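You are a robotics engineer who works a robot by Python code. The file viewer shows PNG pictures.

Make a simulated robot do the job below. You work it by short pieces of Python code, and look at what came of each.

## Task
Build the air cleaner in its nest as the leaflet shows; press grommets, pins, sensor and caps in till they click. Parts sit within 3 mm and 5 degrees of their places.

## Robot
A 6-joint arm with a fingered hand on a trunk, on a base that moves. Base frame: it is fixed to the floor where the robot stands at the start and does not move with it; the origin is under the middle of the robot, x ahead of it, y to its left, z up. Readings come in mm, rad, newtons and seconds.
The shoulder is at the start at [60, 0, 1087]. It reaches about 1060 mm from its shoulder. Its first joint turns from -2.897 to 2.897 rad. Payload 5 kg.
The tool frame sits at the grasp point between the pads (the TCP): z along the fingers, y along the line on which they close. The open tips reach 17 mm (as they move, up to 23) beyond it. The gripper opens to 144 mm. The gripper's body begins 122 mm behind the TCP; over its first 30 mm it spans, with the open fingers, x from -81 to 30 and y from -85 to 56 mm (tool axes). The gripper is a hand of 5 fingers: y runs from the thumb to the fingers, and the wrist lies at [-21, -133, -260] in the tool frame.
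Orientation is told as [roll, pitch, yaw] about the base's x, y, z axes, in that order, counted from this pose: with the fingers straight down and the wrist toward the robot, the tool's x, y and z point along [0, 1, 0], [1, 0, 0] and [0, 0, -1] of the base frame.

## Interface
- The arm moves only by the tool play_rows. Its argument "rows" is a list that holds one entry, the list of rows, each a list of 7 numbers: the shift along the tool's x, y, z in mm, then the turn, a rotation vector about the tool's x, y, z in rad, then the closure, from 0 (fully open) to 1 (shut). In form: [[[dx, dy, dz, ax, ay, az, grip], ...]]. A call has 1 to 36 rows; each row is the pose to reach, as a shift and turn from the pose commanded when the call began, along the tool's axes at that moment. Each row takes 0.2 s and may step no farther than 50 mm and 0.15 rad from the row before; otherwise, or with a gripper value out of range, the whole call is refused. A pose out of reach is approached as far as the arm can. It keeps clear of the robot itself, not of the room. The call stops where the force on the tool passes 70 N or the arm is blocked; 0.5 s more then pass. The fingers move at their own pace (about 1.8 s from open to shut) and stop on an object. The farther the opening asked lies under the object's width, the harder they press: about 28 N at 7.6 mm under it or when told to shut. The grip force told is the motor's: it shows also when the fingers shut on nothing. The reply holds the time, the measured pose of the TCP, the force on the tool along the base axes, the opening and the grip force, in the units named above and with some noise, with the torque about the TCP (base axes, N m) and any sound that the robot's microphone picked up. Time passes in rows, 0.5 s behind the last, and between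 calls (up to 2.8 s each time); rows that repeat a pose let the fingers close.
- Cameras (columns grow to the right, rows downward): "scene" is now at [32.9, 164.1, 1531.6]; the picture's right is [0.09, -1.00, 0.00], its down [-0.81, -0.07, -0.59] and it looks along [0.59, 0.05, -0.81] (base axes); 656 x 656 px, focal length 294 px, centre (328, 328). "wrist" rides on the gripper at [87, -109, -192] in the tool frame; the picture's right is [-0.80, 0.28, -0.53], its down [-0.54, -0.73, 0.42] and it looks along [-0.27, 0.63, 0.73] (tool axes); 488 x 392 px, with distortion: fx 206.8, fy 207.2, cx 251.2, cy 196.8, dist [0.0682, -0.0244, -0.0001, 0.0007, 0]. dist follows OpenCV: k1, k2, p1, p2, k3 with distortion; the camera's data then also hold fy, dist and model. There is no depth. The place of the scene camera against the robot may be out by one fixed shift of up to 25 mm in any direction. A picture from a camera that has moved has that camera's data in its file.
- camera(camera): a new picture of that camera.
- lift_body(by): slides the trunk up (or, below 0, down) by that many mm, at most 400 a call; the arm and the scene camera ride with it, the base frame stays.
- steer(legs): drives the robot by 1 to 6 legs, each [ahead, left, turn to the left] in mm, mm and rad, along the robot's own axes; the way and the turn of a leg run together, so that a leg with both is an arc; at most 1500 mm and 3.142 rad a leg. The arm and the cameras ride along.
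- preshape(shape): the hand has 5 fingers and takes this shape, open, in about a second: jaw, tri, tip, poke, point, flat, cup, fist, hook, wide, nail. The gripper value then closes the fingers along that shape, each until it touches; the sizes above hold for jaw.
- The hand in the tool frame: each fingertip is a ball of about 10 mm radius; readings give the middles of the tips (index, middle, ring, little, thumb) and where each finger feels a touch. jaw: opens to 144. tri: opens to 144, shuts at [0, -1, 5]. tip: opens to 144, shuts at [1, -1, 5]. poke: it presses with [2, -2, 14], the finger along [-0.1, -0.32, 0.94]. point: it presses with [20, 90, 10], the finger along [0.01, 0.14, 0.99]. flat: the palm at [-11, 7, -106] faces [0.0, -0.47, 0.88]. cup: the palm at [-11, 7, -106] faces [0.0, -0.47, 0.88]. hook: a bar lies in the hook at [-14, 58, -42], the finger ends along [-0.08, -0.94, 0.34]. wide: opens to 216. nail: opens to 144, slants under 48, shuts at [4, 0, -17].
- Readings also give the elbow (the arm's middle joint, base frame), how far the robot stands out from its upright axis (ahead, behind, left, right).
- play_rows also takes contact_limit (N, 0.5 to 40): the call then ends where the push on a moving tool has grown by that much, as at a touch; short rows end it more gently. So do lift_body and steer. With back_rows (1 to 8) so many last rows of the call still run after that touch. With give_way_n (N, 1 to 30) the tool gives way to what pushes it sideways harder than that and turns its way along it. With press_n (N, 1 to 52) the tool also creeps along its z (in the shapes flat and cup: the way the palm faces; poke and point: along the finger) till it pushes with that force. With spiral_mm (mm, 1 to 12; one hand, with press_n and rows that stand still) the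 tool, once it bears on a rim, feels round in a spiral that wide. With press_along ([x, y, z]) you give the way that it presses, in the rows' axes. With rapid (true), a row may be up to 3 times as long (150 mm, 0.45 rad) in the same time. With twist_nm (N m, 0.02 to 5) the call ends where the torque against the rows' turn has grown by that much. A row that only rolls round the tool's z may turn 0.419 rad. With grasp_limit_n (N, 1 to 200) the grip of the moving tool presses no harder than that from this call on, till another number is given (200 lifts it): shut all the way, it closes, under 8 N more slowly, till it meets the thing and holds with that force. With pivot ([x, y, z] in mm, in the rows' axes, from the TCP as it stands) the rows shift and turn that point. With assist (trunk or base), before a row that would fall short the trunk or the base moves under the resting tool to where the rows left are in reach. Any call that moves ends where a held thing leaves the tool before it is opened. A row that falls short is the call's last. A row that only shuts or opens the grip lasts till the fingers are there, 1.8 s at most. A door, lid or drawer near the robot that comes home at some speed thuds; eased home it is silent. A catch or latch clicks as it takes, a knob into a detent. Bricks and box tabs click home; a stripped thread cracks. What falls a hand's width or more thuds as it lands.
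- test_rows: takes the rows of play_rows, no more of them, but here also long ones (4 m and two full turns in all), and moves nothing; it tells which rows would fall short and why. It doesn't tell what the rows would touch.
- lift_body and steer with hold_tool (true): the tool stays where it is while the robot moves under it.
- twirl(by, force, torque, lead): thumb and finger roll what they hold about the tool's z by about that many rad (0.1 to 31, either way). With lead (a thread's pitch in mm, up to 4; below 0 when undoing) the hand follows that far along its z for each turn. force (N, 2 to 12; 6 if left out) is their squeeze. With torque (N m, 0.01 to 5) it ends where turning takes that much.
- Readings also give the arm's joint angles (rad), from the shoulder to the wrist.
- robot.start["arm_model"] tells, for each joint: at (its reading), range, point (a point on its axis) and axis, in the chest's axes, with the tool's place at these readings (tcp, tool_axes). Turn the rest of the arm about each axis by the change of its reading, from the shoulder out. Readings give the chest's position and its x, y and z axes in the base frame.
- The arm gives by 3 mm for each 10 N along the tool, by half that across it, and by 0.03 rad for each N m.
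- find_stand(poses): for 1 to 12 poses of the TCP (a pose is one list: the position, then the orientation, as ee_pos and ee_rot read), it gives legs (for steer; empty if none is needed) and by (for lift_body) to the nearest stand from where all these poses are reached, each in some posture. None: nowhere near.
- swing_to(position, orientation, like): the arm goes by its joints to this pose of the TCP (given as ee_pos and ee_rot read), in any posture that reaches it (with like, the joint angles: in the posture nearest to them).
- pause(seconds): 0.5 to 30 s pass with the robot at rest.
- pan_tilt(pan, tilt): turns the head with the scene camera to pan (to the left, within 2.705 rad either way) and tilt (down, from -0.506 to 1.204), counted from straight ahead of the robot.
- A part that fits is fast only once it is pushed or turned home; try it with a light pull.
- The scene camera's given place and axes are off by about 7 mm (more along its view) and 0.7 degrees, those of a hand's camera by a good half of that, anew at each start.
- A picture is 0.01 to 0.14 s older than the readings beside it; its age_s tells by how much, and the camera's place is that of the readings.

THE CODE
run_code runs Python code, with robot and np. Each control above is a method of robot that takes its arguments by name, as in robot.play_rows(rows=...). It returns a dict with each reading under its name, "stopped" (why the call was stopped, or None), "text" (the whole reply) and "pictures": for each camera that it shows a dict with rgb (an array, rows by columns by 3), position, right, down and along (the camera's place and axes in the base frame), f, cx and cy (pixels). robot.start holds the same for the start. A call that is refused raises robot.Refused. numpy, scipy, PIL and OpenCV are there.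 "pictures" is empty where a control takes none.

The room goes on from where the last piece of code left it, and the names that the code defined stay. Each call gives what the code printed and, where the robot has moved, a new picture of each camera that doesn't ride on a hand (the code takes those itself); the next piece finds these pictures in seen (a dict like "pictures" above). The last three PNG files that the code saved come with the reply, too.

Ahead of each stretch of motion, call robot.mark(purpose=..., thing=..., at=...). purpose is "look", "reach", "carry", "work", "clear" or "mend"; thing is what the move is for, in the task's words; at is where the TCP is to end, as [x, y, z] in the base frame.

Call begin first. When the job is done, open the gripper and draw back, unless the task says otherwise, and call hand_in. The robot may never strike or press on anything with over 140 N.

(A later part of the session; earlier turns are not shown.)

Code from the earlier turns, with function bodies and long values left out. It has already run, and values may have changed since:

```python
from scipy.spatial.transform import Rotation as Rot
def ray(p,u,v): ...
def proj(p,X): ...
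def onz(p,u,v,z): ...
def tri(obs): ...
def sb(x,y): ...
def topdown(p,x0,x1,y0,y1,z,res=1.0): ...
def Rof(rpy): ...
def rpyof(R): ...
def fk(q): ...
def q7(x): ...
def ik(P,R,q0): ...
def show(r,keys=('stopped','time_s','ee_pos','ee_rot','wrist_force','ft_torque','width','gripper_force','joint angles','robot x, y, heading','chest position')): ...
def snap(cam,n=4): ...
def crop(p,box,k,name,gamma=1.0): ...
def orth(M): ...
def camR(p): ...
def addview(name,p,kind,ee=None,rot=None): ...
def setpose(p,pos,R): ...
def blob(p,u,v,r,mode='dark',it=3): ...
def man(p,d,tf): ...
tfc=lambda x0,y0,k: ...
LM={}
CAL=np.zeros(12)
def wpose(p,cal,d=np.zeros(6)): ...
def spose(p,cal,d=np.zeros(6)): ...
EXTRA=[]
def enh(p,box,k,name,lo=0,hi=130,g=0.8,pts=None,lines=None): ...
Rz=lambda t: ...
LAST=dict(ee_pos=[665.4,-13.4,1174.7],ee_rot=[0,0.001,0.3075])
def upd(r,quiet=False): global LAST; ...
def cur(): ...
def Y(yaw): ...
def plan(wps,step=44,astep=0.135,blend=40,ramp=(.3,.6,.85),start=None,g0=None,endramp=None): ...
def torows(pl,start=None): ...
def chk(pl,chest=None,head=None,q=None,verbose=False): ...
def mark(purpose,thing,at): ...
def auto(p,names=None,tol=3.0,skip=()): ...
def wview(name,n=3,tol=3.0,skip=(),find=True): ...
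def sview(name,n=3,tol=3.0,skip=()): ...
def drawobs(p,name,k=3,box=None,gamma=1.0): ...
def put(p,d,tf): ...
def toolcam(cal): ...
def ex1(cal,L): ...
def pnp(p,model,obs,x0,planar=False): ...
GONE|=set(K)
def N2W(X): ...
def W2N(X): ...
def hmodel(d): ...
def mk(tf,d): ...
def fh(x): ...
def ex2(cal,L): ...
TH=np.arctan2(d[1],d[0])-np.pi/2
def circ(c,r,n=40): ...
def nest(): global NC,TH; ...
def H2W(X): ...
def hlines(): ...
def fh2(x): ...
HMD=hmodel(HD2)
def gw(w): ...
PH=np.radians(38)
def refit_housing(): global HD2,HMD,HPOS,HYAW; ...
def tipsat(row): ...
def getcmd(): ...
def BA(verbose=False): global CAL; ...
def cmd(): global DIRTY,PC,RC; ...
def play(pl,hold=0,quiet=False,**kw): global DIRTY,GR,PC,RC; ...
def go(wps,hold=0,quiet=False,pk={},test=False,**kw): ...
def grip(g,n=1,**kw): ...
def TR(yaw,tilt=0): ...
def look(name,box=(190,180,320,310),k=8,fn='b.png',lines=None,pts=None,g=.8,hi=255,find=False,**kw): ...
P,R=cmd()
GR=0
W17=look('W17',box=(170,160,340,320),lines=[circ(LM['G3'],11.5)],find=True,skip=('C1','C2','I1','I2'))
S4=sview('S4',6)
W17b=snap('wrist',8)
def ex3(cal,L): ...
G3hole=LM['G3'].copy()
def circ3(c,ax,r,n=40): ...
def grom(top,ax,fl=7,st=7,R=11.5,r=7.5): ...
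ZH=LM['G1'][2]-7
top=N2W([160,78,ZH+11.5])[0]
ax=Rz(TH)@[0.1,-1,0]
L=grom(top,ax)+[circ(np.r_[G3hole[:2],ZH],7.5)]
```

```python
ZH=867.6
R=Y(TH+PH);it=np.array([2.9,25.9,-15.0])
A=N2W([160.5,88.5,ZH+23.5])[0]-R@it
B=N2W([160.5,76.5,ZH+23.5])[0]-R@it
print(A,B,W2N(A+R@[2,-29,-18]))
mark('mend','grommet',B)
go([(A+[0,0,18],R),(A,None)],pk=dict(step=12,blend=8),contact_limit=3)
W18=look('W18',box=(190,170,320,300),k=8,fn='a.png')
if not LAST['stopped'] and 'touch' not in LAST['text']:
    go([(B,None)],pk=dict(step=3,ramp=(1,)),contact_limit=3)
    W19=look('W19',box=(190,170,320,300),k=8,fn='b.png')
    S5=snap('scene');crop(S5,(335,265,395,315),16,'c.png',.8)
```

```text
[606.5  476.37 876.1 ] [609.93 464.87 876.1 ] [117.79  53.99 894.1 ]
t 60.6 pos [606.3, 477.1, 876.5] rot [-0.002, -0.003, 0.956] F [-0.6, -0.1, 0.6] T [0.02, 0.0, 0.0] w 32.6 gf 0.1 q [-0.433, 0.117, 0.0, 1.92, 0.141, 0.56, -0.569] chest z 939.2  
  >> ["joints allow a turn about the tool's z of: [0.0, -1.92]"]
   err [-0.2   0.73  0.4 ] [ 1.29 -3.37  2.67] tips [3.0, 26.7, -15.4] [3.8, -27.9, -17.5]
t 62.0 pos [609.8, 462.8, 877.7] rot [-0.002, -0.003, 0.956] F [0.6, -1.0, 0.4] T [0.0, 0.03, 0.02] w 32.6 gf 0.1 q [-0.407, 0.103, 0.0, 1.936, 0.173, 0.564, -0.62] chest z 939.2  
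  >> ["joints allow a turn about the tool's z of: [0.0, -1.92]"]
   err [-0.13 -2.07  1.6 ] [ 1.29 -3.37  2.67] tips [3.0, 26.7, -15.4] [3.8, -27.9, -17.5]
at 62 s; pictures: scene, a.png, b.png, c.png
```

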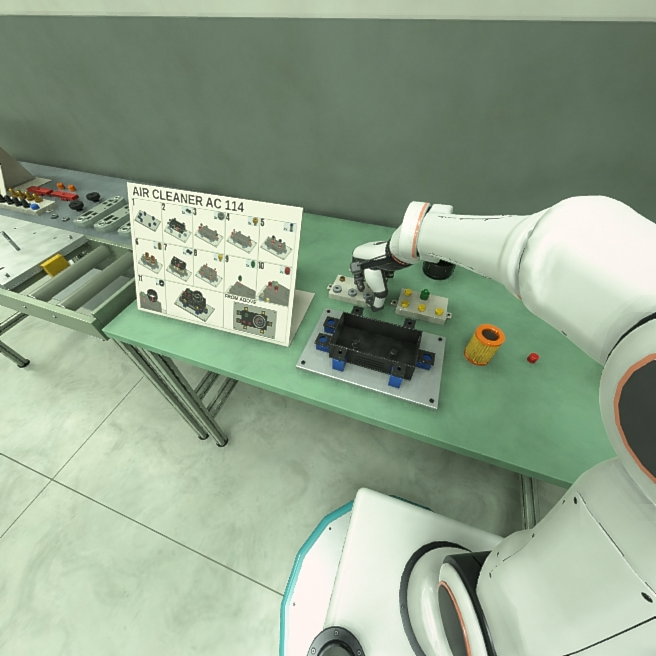

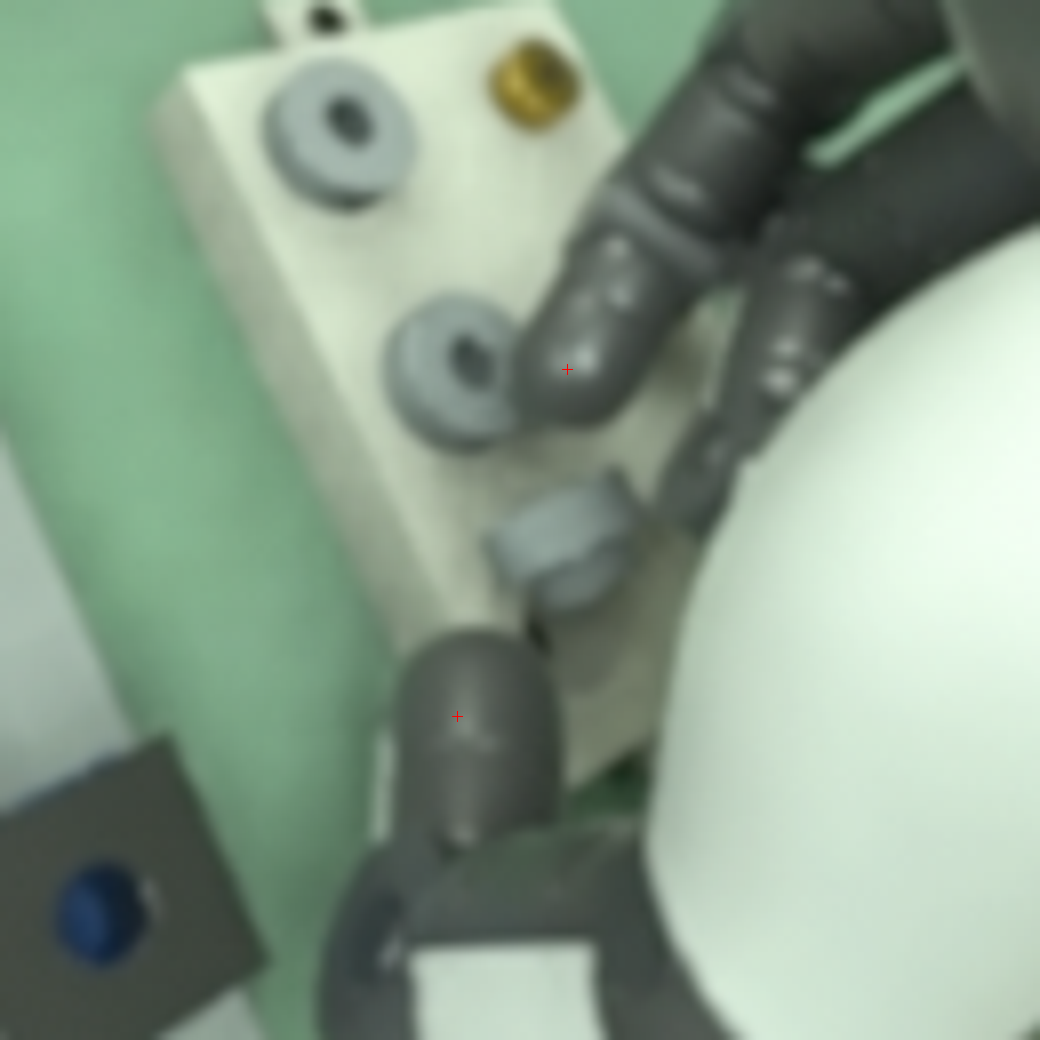

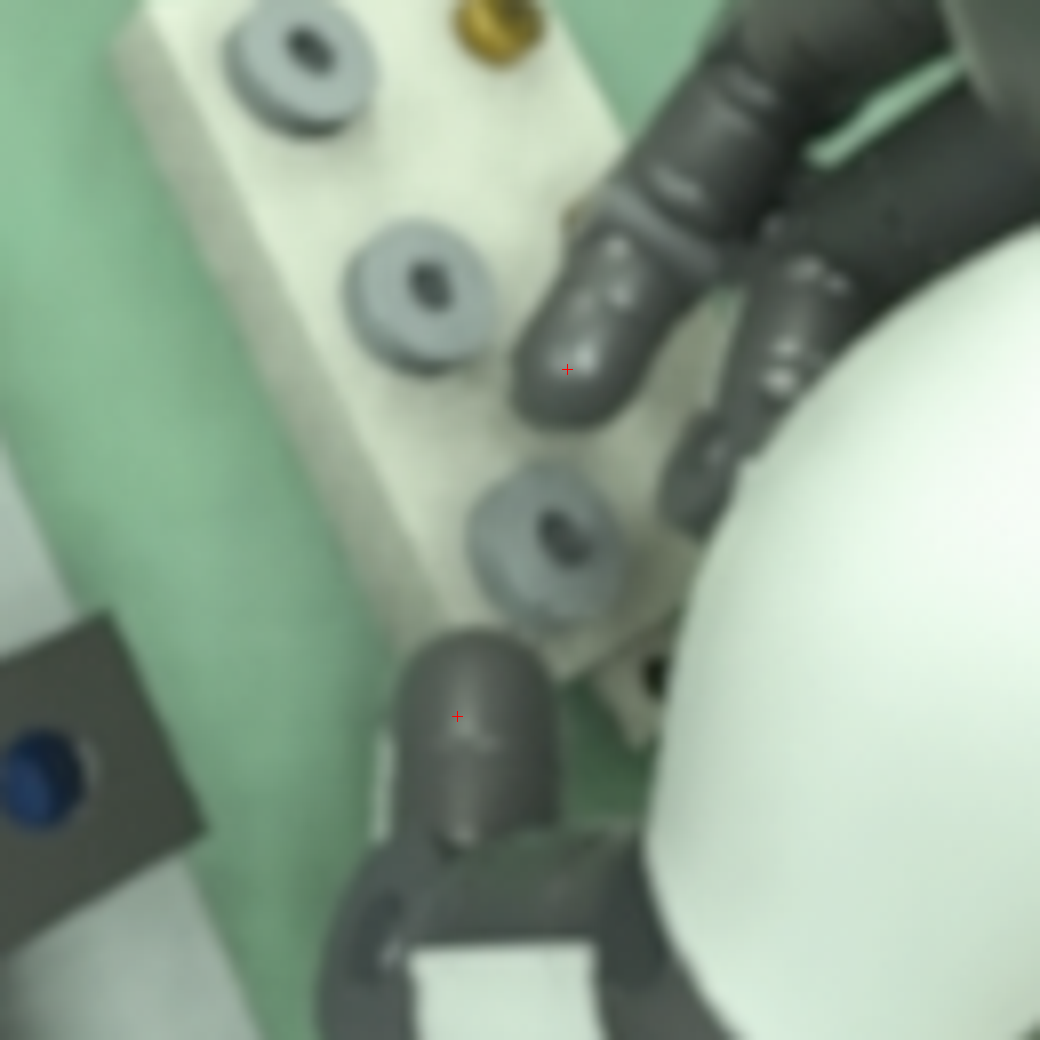

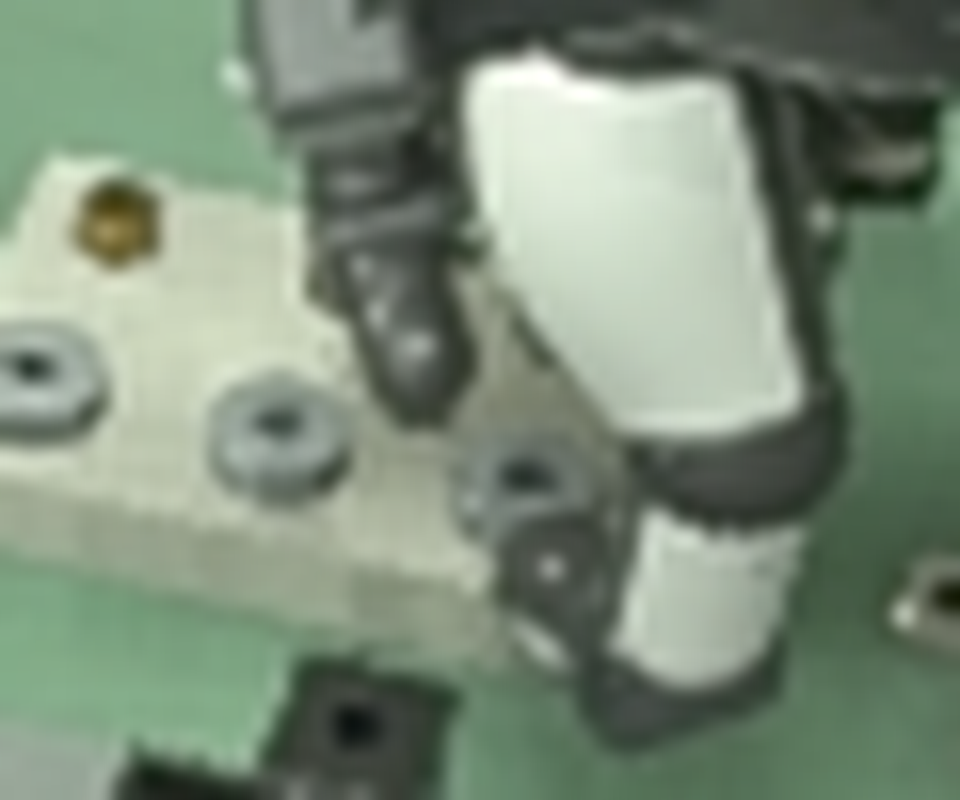

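```python
print(auto(W19,names=('G1','G2','B1','H1L','NFL','P1','P2','P3')));W19['sig']=2;BA(1)
L=grom(LM['G3'],[0,0,-1],8,0)[:2]+grom(LM['G2'],[0,0,-1],8,0)[:2]+[circ(LM['G3'],4),circ(LM['G2'],4)]
enh(W19,(225,190,280,255),16,'a.png',hi=220,g=1,lines=L)
u,v=blob(W19,*tfc(190,170,8)(563,538),5)
print(W2N(onz(W19,u,v,LM['G2'][2])),W2N(LM['G3']))
```

```text
['NFL', 'H1L', 'B1', 'G1', 'G2']
cal w [-1.12 -0.24  1.05] [3.75 1.52 2.76] sd [0.55 0.65 0.73] [1.69 1.38 0.9 ]
W19 5 rms 0.13 {} [-0.12  1.24 -0.02] [-0.11  0.13 -0.32]
[160.52  55.1  875.55] [159.06  56.48 875.55]
at 62 s; pictures: a.png
```

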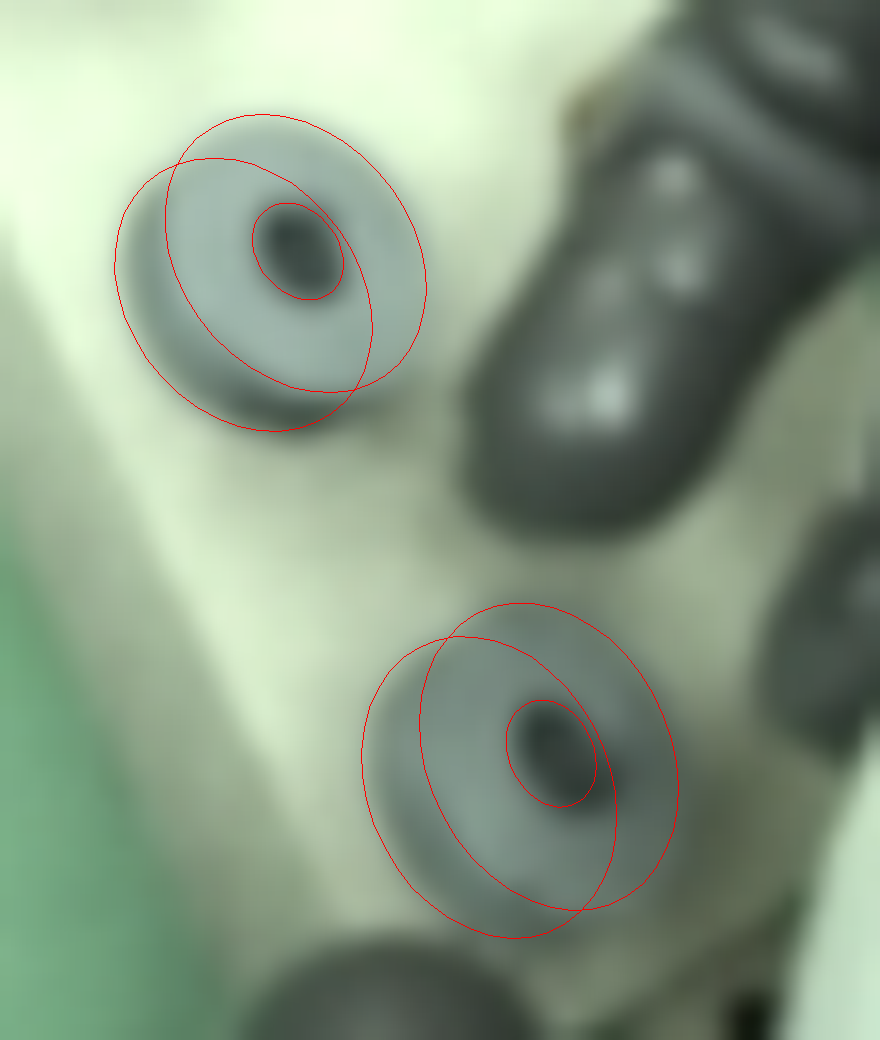

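```python
NM=np.array([3.4,-0.6,0])
G3=LM['G3']+Rz(TH)@[0.7,-0.7,0]
T=G3-R@NM
mark('reach','grommet',[*T[:2],862])
go([(np.r_[T[:2],877],R),(np.r_[T[:2],858],None)],pk=dict(step=8,blend=5),contact_limit=2.5)
W20=look('W20',box=(200,180,310,290),k=10,fn='a.png',lines=grom(G3,[0,0,-1],8,0,11)[:2])
print(cmd()[0])
```

```text
t 64.5 pos [630.5, 466.8, 862.2] rot [-0.002, -0.003, 0.956] F [-1.5, -0.2, 0.6] T [0.02, 0.03, -0.01] w 33.8 gf 0.1 q [-0.38, 0.168, 0.0, 1.897, 0.225, 0.545, -0.681] chest z 939.1 STOP stopped in row 8: the force on the tool changed by as much as was asked; the commanded pose now lies on the row's line, as far along as the tool got
  >> ['touch: [[7.8, 22.5, -5.2], -, -, -, -]', "joints allow a turn about the tool's z of: [0.0, -1.745]", "stopped in row 8: the force on the tool changed by as much as was asked; the commanded pose now lies on the row's line, as far along as the tool got"]
   err [-0.4   0.68  4.2 ] [ 1.29 -3.37  2.67] tips [3.0, 26.7, -15.4] [3.8, -27.9, -17.5]
[630.91 466.34 862.74]
at 64 s; pictures: scene, a.png
```

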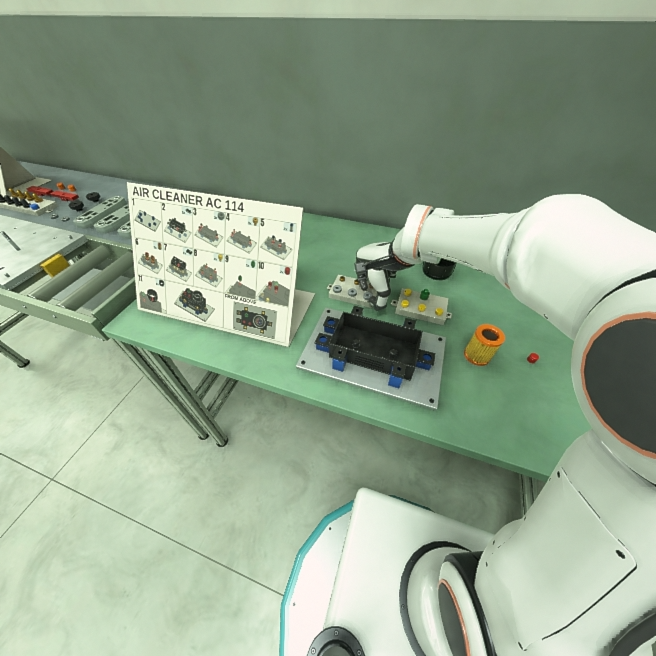

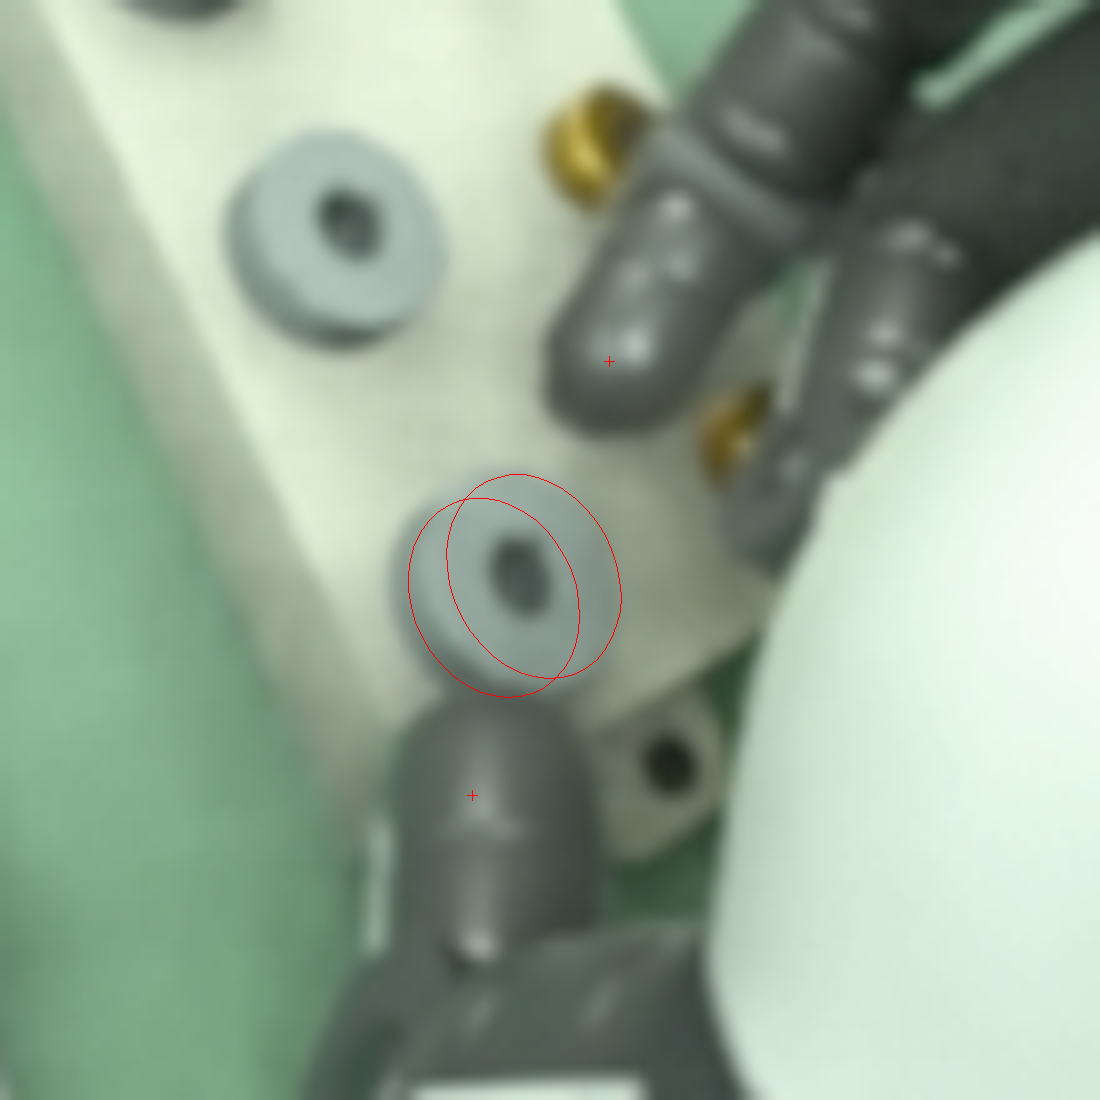

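```python
P,R=cmd();T=P+R@[1.2,0,0]
play([(T,R,GR),(T,R,1.0),(T,R,1.0),(T,R,1.0),(T,R,1.0),(T,R,1.0)],press_n=3,grasp_limit_n=8)
W21=look('W21',box=(200,180,310,290),k=10,fn='a.png',lines=grom(G3,[0,0,-1],8,0,11)[:2])
```

```text
t 67.2 pos [631.2, 466.4, 860.3] rot [-0.002, -0.003, 0.956] F [-0.3, 0.4, 2.7] T [-0.03, 0.01, -0.01] w 18.5 gf 8.1 q [-0.382, 0.168, 0.0, 1.901, 0.225, 0.539, -0.679] chest z 939.2  
  >> ['mean force: [-0.34, 0.39, 2.72]', 'touch: [[3.7, 9.8, -14.3], -, -, -, [3.9, -13.5, -16.5]]', "joints allow a turn about the tool's z of: [0.0, -1.745]"]
   err [ 1.27 -0.64 -2.44] [ 1.3  -3.45  2.46] tips [3.7, 17.5, -17.5] [3.4, -21.9, -17.7]
at 67 s; pictures: scene, a.png
```

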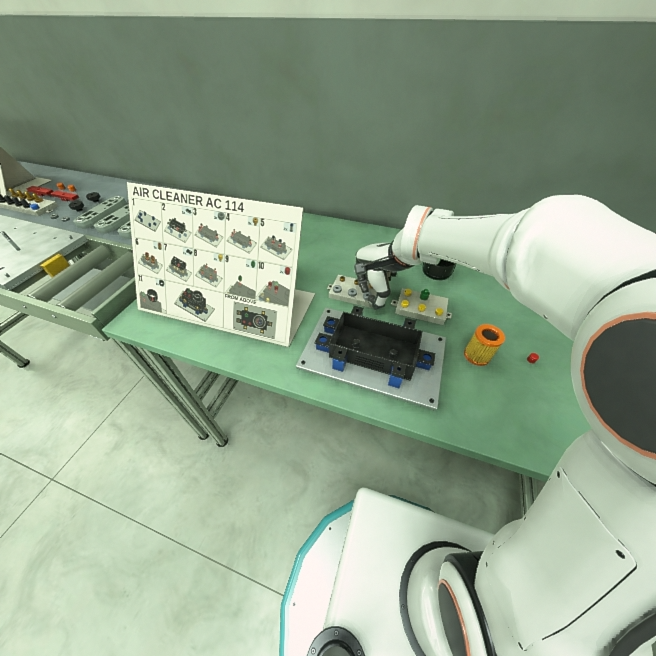

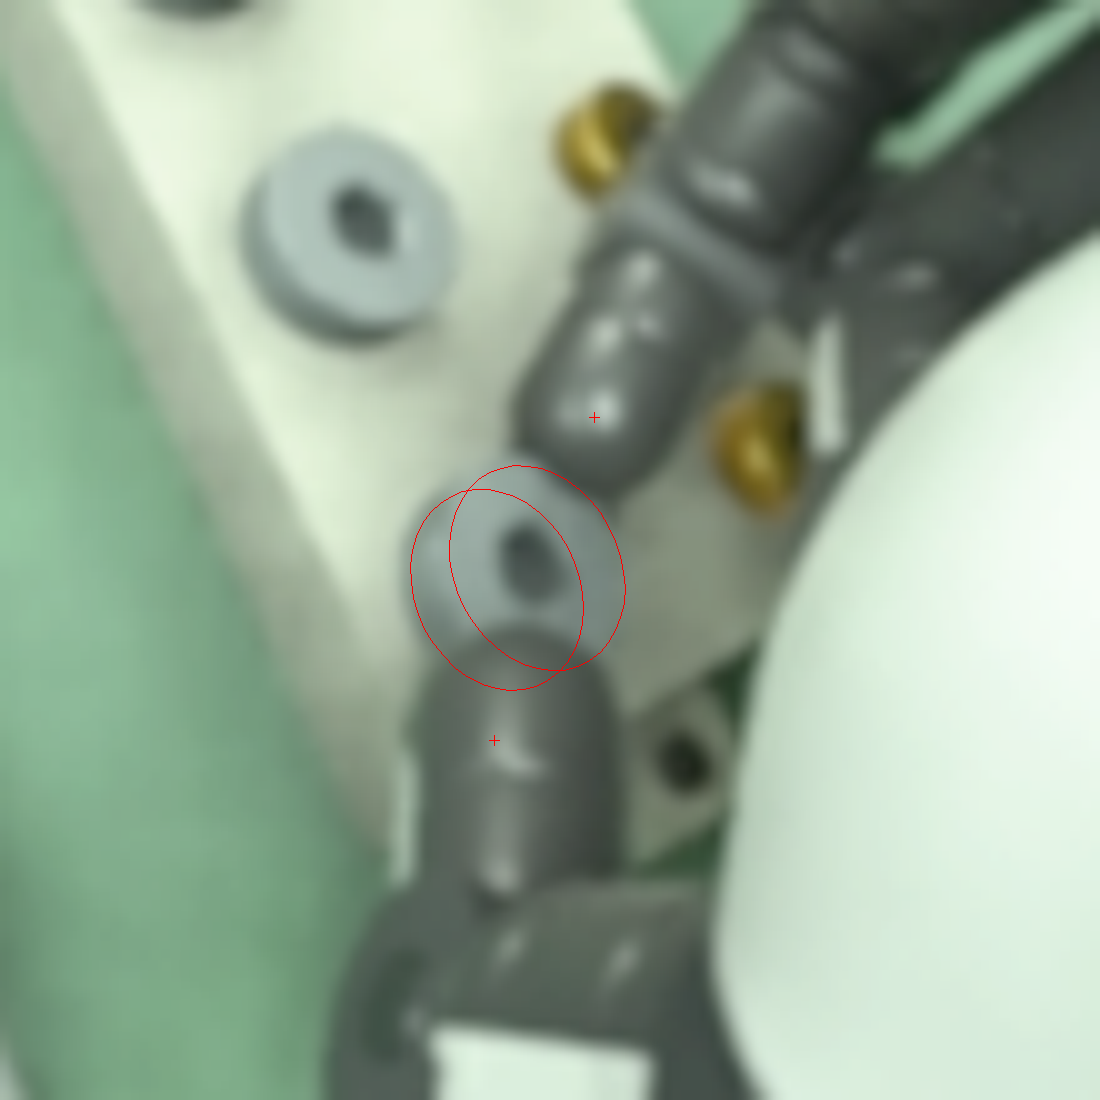

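```python
P,R=cmd()
GT=np.array([3.8,-1.7,-15.2])    # grommet top centre in tool
hole=H2W(HMD['gN'])[0];print(hole)
Rp=Y(TH)
T=hole+[0,0,8+6+8]-Rp@GT;print(T)
mark('carry','grommet',T)
go([(P+[0,0,24],None)],pk=dict(step=8,ramp=(.5,),endramp=(1,)))
W22=look('W22',box=(200,180,310,290),k=8,fn='a.png')
wps=[(np.r_[P[:2],940],None),(np.r_[T[:2],945],Rp),(T,None)]
go(wps,test=True,pk=dict(blend=35,step=36));
```

```text
[521.99 261.77 890.15]
[524.71 258.61 896.95]
t 68.6 pos [630.4, 465.8, 882.5] rot [0.002, 0.003, 0.954] F [0.1, 0.2, 0.8] T [-0.03, -0.01, 0.05] w 17.6 gf 8.3 q [-0.38, 0.147, 0.0, 1.868, 0.169, 0.609, -0.654] chest z 939.2  
  >> ['touch: [[3.7, 10.2, -14.9], -, -, -, [4.2, -14.7, -15.7]]', "joints allow a turn about the tool's z of: [0.0, -1.745]"]
   err [-0.14 -1.63 -0.5 ] [-1.17  3.38  0.4 ] tips [3.7, 17.5, -17.5] [3.4, -21.9, -17.7]
n 12 maxerr 0.0 q end [-0.36 -0.52  0.    2.45 -0.58  0.74  0.44] min|q5| 0.63 max q3 2.45 min q3 1.82 maxstep 0.15
would fall short: row 10 (row 10: the arm would meet the robot's body; short by 3.0 mm and 0.0 rad; another posture of the arm reaches the last pose; with assist the robot looks for a place from which the rows are in reach)
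at 69 s; pictures: scene, a.png
```

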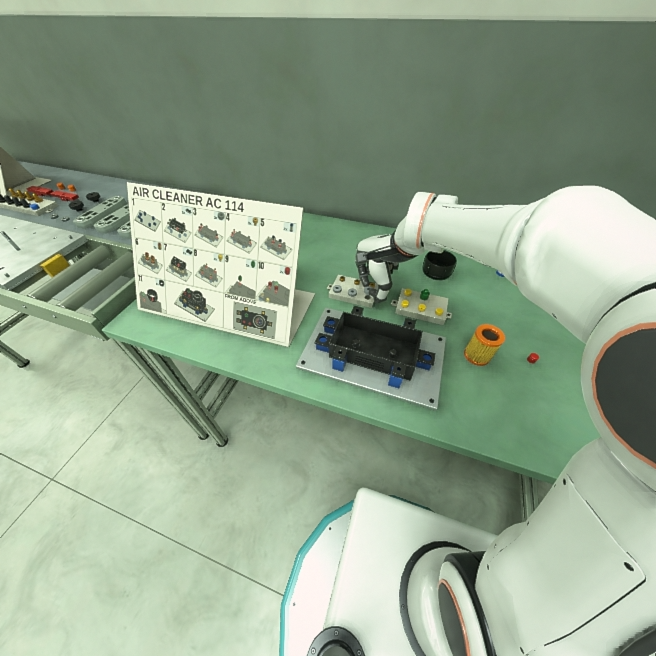

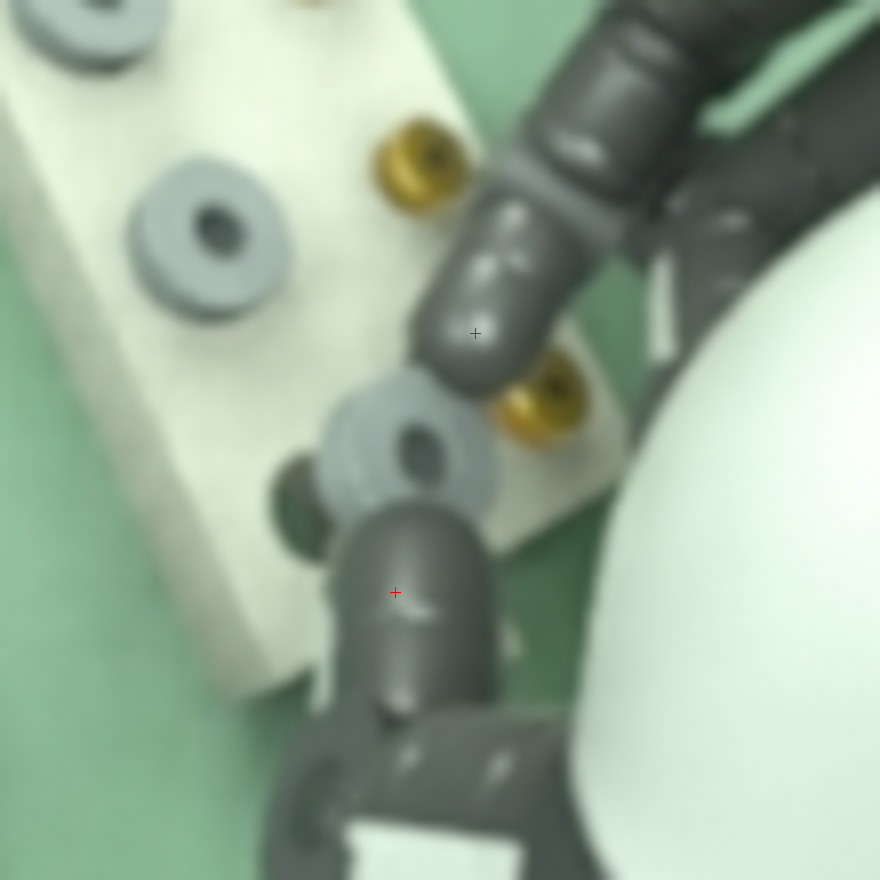

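```python
for dz,dx in ((20,0),(35,0),(50,0),(70,0),(0,20),(0,35)):
    o=np.r_[Rz(TH)[:2,:2]@[dx,0],dz]
    pl=plan([(np.r_[P[:2],940]+o,None),(np.r_[T[:2],945]+o,Rp),(np.r_[T[:2],872]+o,None)],start=cmd(),blend=35,step=20)
    print(dz,dx,len(pl),robot.test_rows(rows=[torows(pl,cmd())])['text'].split('\n')[0][:130],pl[-4][0])
```

```text
20 0 21 would fall short: row 17, 18, 19 (row 17: the arm would meet the robot's body; short by 12.0 mm and 0.017 rad; another posture of  [524.71 258.61 925.84]
35 0 22 would fall short: row 18, 19, 20, 21, 22 (row 18: the arm would meet the robot's body; short by 17.0 mm and 0.035 rad; another pos [524.71 258.61 940.45]
50 0 22 would fall short: row 18, 19, 20, 21, 22 (row 18: the arm would meet the robot's body; short by 15.0 mm and 0.035 rad; the last po [524.71 258.61 956.8 ]
70 0 23 would fall short: row 19, 20, 21, 22, 23 (row 19: the arm would meet the robot's body; short by 16.0 mm and 0.035 rad; the last po [524.71 258.61 976.81]
0 20 20 every row is in reach [543.87 264.33 905.87]
0 35 20 every row is in reach [558.24 268.62 906.21]
at 69 s; pictures: scene
```

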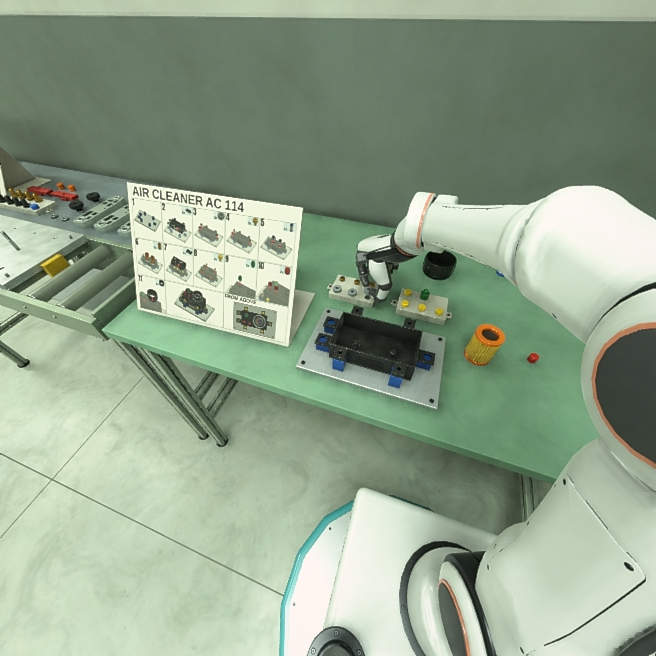

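```python
P,R=cmd()
go([(np.r_[P[:2],925],None),(np.r_[P[:2]+[-15,-25],945],Y(TH+0.55))],pk=dict(blend=15,step=30),quiet=True)
upd(robot.steer(legs=[[-30,0,0]]));DIRTY=True;print(LAST['robot x, y, heading'])
wps=[(np.r_[T[:2],945],Rp),(T,None)]
go(wps,test=True,pk=dict(blend=30,step=36));
go(wps,pk=dict(blend=30,step=36),hold=2)
W23=look('W23',box=(200,180,310,290),k=10,fn='a.png',lines=hlines(),find=True,skip=('C2','I1','I2'))
drawobs(W23,'b.png',2)
```

```text
t 71.2 pos [586.4, 433.4, 944.2] rot [-0.004, 0.004, 0.842] F [0.8, -0.6, -0.3] T [0.0, 0.02, 0.0] w 17.6 gf 7.7 q [-0.394, 0.01, 0.0, 1.869, -0.047, 0.73, -0.417] chest z 939.8  
  >> ['touch: [[4.0, 10.2, -14.5], -, -, -, [5.0, -13.6, -15.4]]']
[119.5, 10.6, 0.313]
n 9 maxerr 0.0 q end [-0.32 -0.42  0.    2.39 -0.54  0.68  0.41] min|q5| 0.68 max q3 2.39 min q3 1.90 maxstep 0.14
every row is in reach
t 74.2 pos [524.4, 256.2, 896.2] rot [0.002, -0.001, 0.291] F [-0.2, -0.1, 0.3] T [-0.04, -0.05, -0.02] w 17.6 gf 8.0 q [-0.319, -0.426, 0.0, 2.395, -0.539, 0.675, 0.407] chest z 939.8  
  >> ['mean force: [-0.1, -0.15, -0.12]', 'touch: [[4.0, 10.1, -15.0], -, -, -, [4.7, -13.3, -15.1]]', "joints allow a turn about the tool's z of: [3.665, 0.0]"]
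   err [-0.31 -2.41 -0.75] [ 2.2  -0.39  0.9 ] tips [3.7, 17.5, -17.5] [3.4, -21.9, -17.7]
W23 ['NFL', 'NFR', 'NNR', 'H1L', 'H1R', 'H2L', 'P1', 'P2', 'P3', 'P4', 'B1', 'B2', 'B3', 'G1', 'G2']
at 74 s; pictures: scene, a.png, b.png
```

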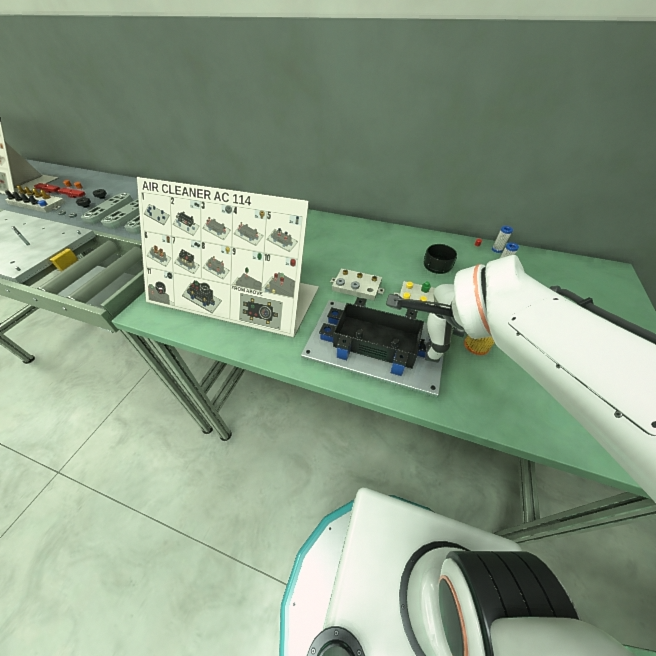

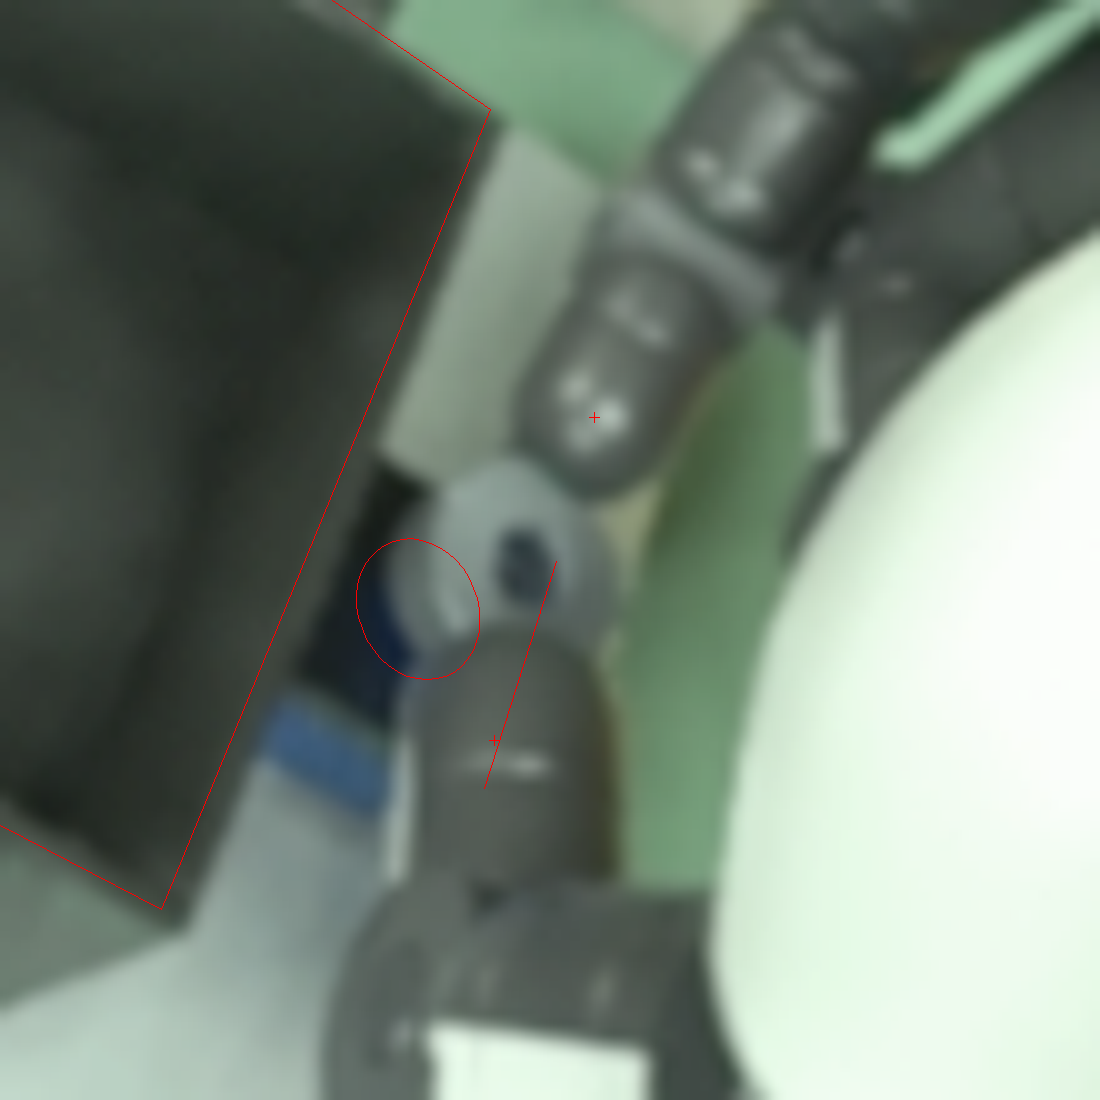

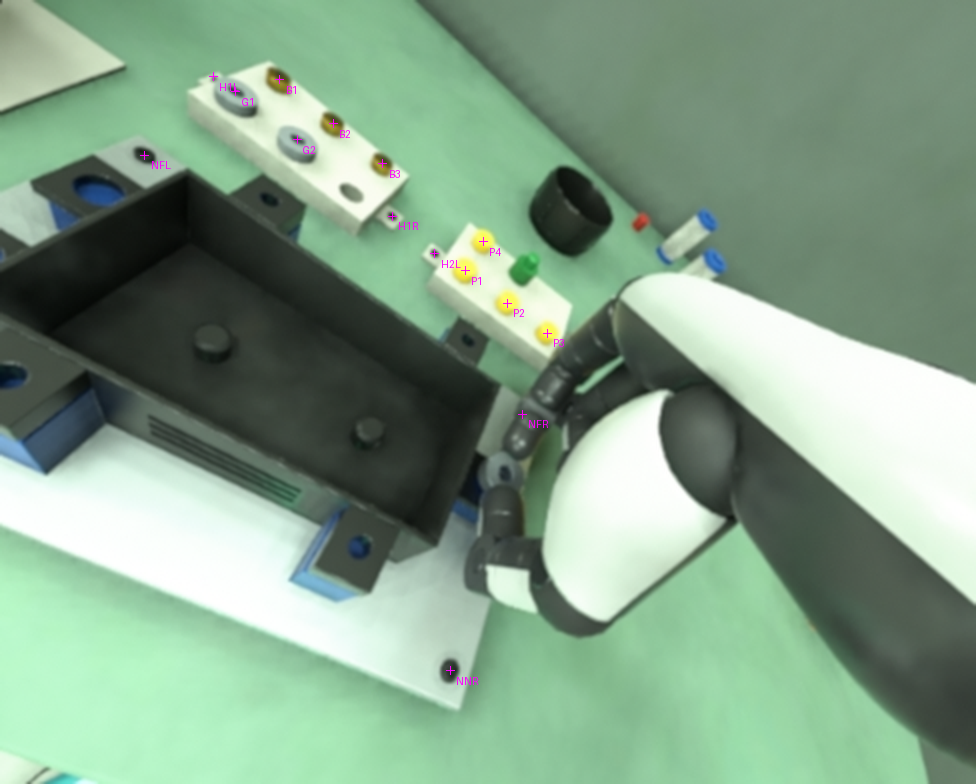

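```python
for n in ('NFR','H1L','G1','P3'): W23['obs'].pop(n,None)
W23['sig']=5
BA(1);nest();refit_housing()
print(W23['Rt'].T@(W23['pos0']-W23['ee']))
enh(W23,(0,70,280,310),5,'a.png',hi=200,lines=hlines())
```

```text
cal w [-0.9  -0.46  1.04] [3.99 2.17 2.43] sd [0.52 0.63 0.7 ] [1.61 1.29 0.87]
W23 11 rms 0.18 {} [ 0.6   1.82 -0.7 ] [-0.65 -1.07 -0.02]
nest [490.61 368.2  862.53] 290.4536106387343
housing [ -0.56  -0.35 911.3 ] 0.4732860528422478
[  89.53 -107.85 -190.29]
at 74 s; pictures: a.png
```

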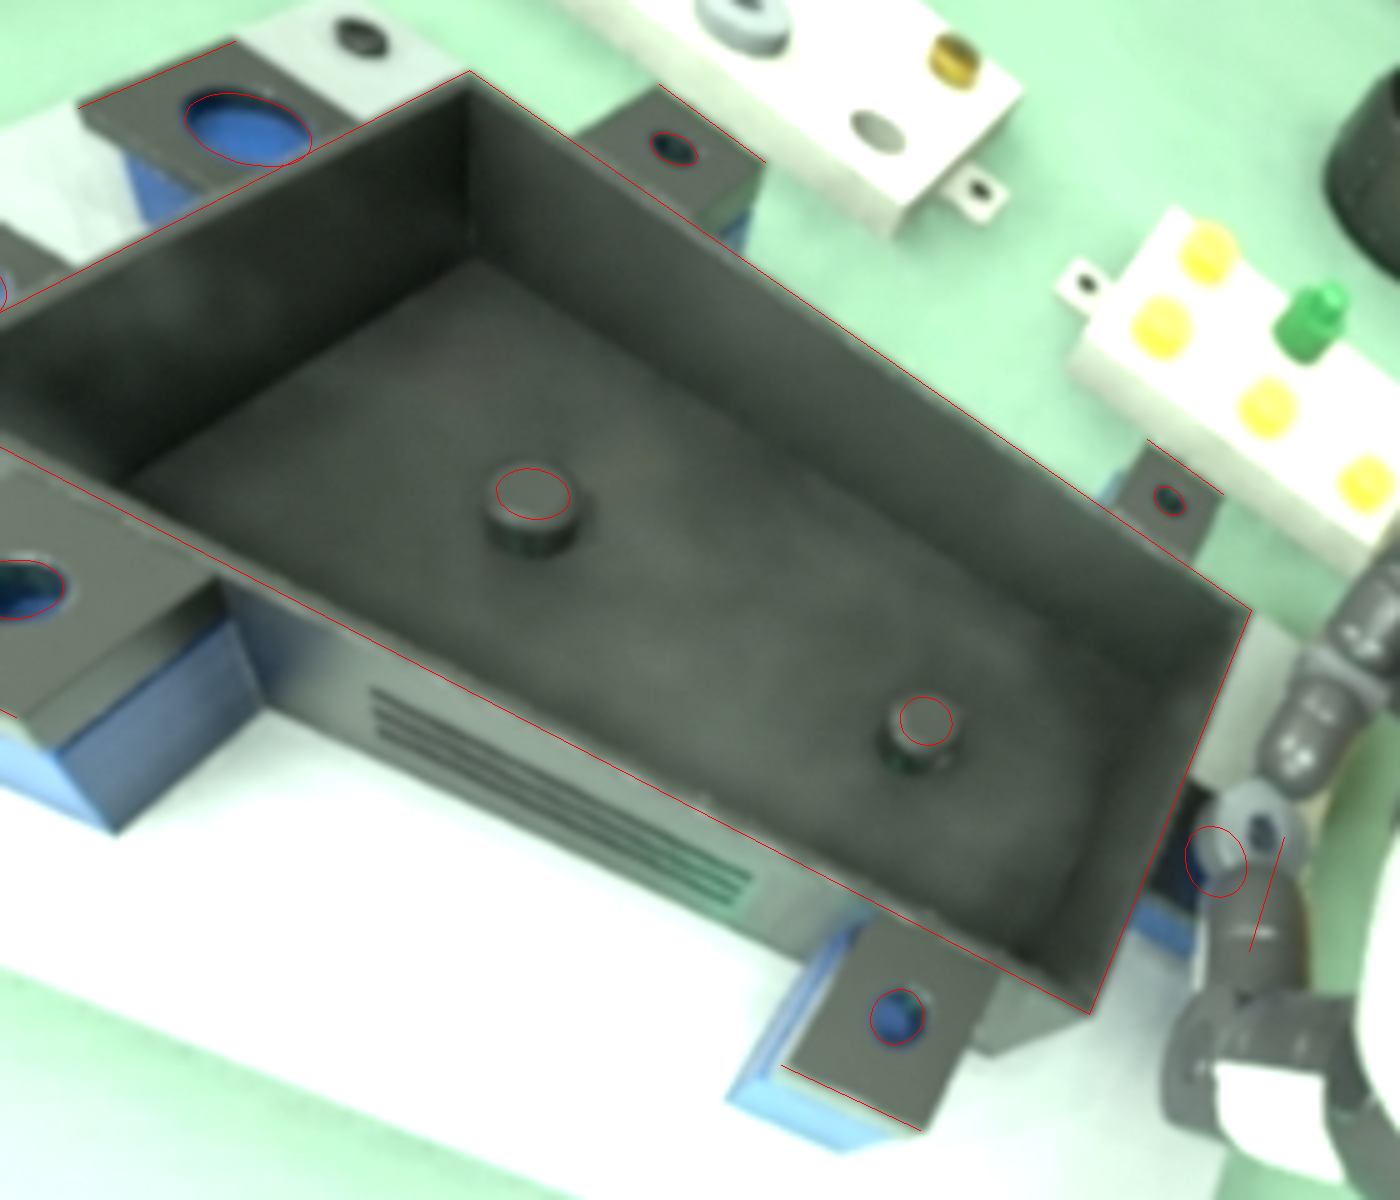

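```python
def actual(p): return p['ee']+p['d'][:3],Rot.from_rotvec(p['d'][3:]).as_matrix()@p['Rt']
def intool(u,v,z):
    return onz(toolcam(CAL),u,v,z)
u,v=blob(W23,*tfc(200,180,10)(527,566),5)
GT=intool(u,v,-15.2);print(GT)
Pa,Ra=actual(W23);hole=H2W(HMD['gN'])[0]
off=hole-(Pa+Ra@GT);print('off',off)
P,R=cmd()
T=P+np.r_[off[:2],0];zs=hole[2]+8-15.2
mark('work','grommet',[*T[:2],zs])
go([(np.r_[T[:2],zs+9],R),(np.r_[T[:2],zs-2],None)],pk=dict(step=3,blend=2,ramp=(1,)),contact_limit=4)
W24=look('W24',box=(200,180,310,290),k=10,fn='a.png',lines=hlines())
```

```text
[  4.61  -2.68 -15.2 ]
off [  0.87  -0.06 -20.45]
t 75.5 pos [525.3, 257.7, 891.3] rot [0.001, -0.003, 0.294] F [0.3, -0.5, 1.5] T [0.02, 0.01, -0.01] w 17.6 gf 8.5 q [-0.318, -0.419, 0.0, 2.402, -0.543, 0.658, 0.421] chest z 940.3 STOP stopped in row 4: the force on the tool changed by as much as was asked; the commanded pose now lies on the row's line, as far along as the tool got
  >> ['touch: [[3.0, 9.4, -14.2], -, -, -, [5.4, -14.1, -13.7]]', "joints allow a turn about the tool's z of: [3.665, 0.0]", "stopped in row 4: the force on the tool changed by as much as was asked; the commanded pose now lies on the row's line, as far along as the tool got"]
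   err [-0.28 -0.85 10.25] [ 1.82 -2.59  3.9 ] tips [4.0, 17.0, -17.2] [3.4, -21.9, -17.7]
at 76 s; pictures: scene, a.png
```

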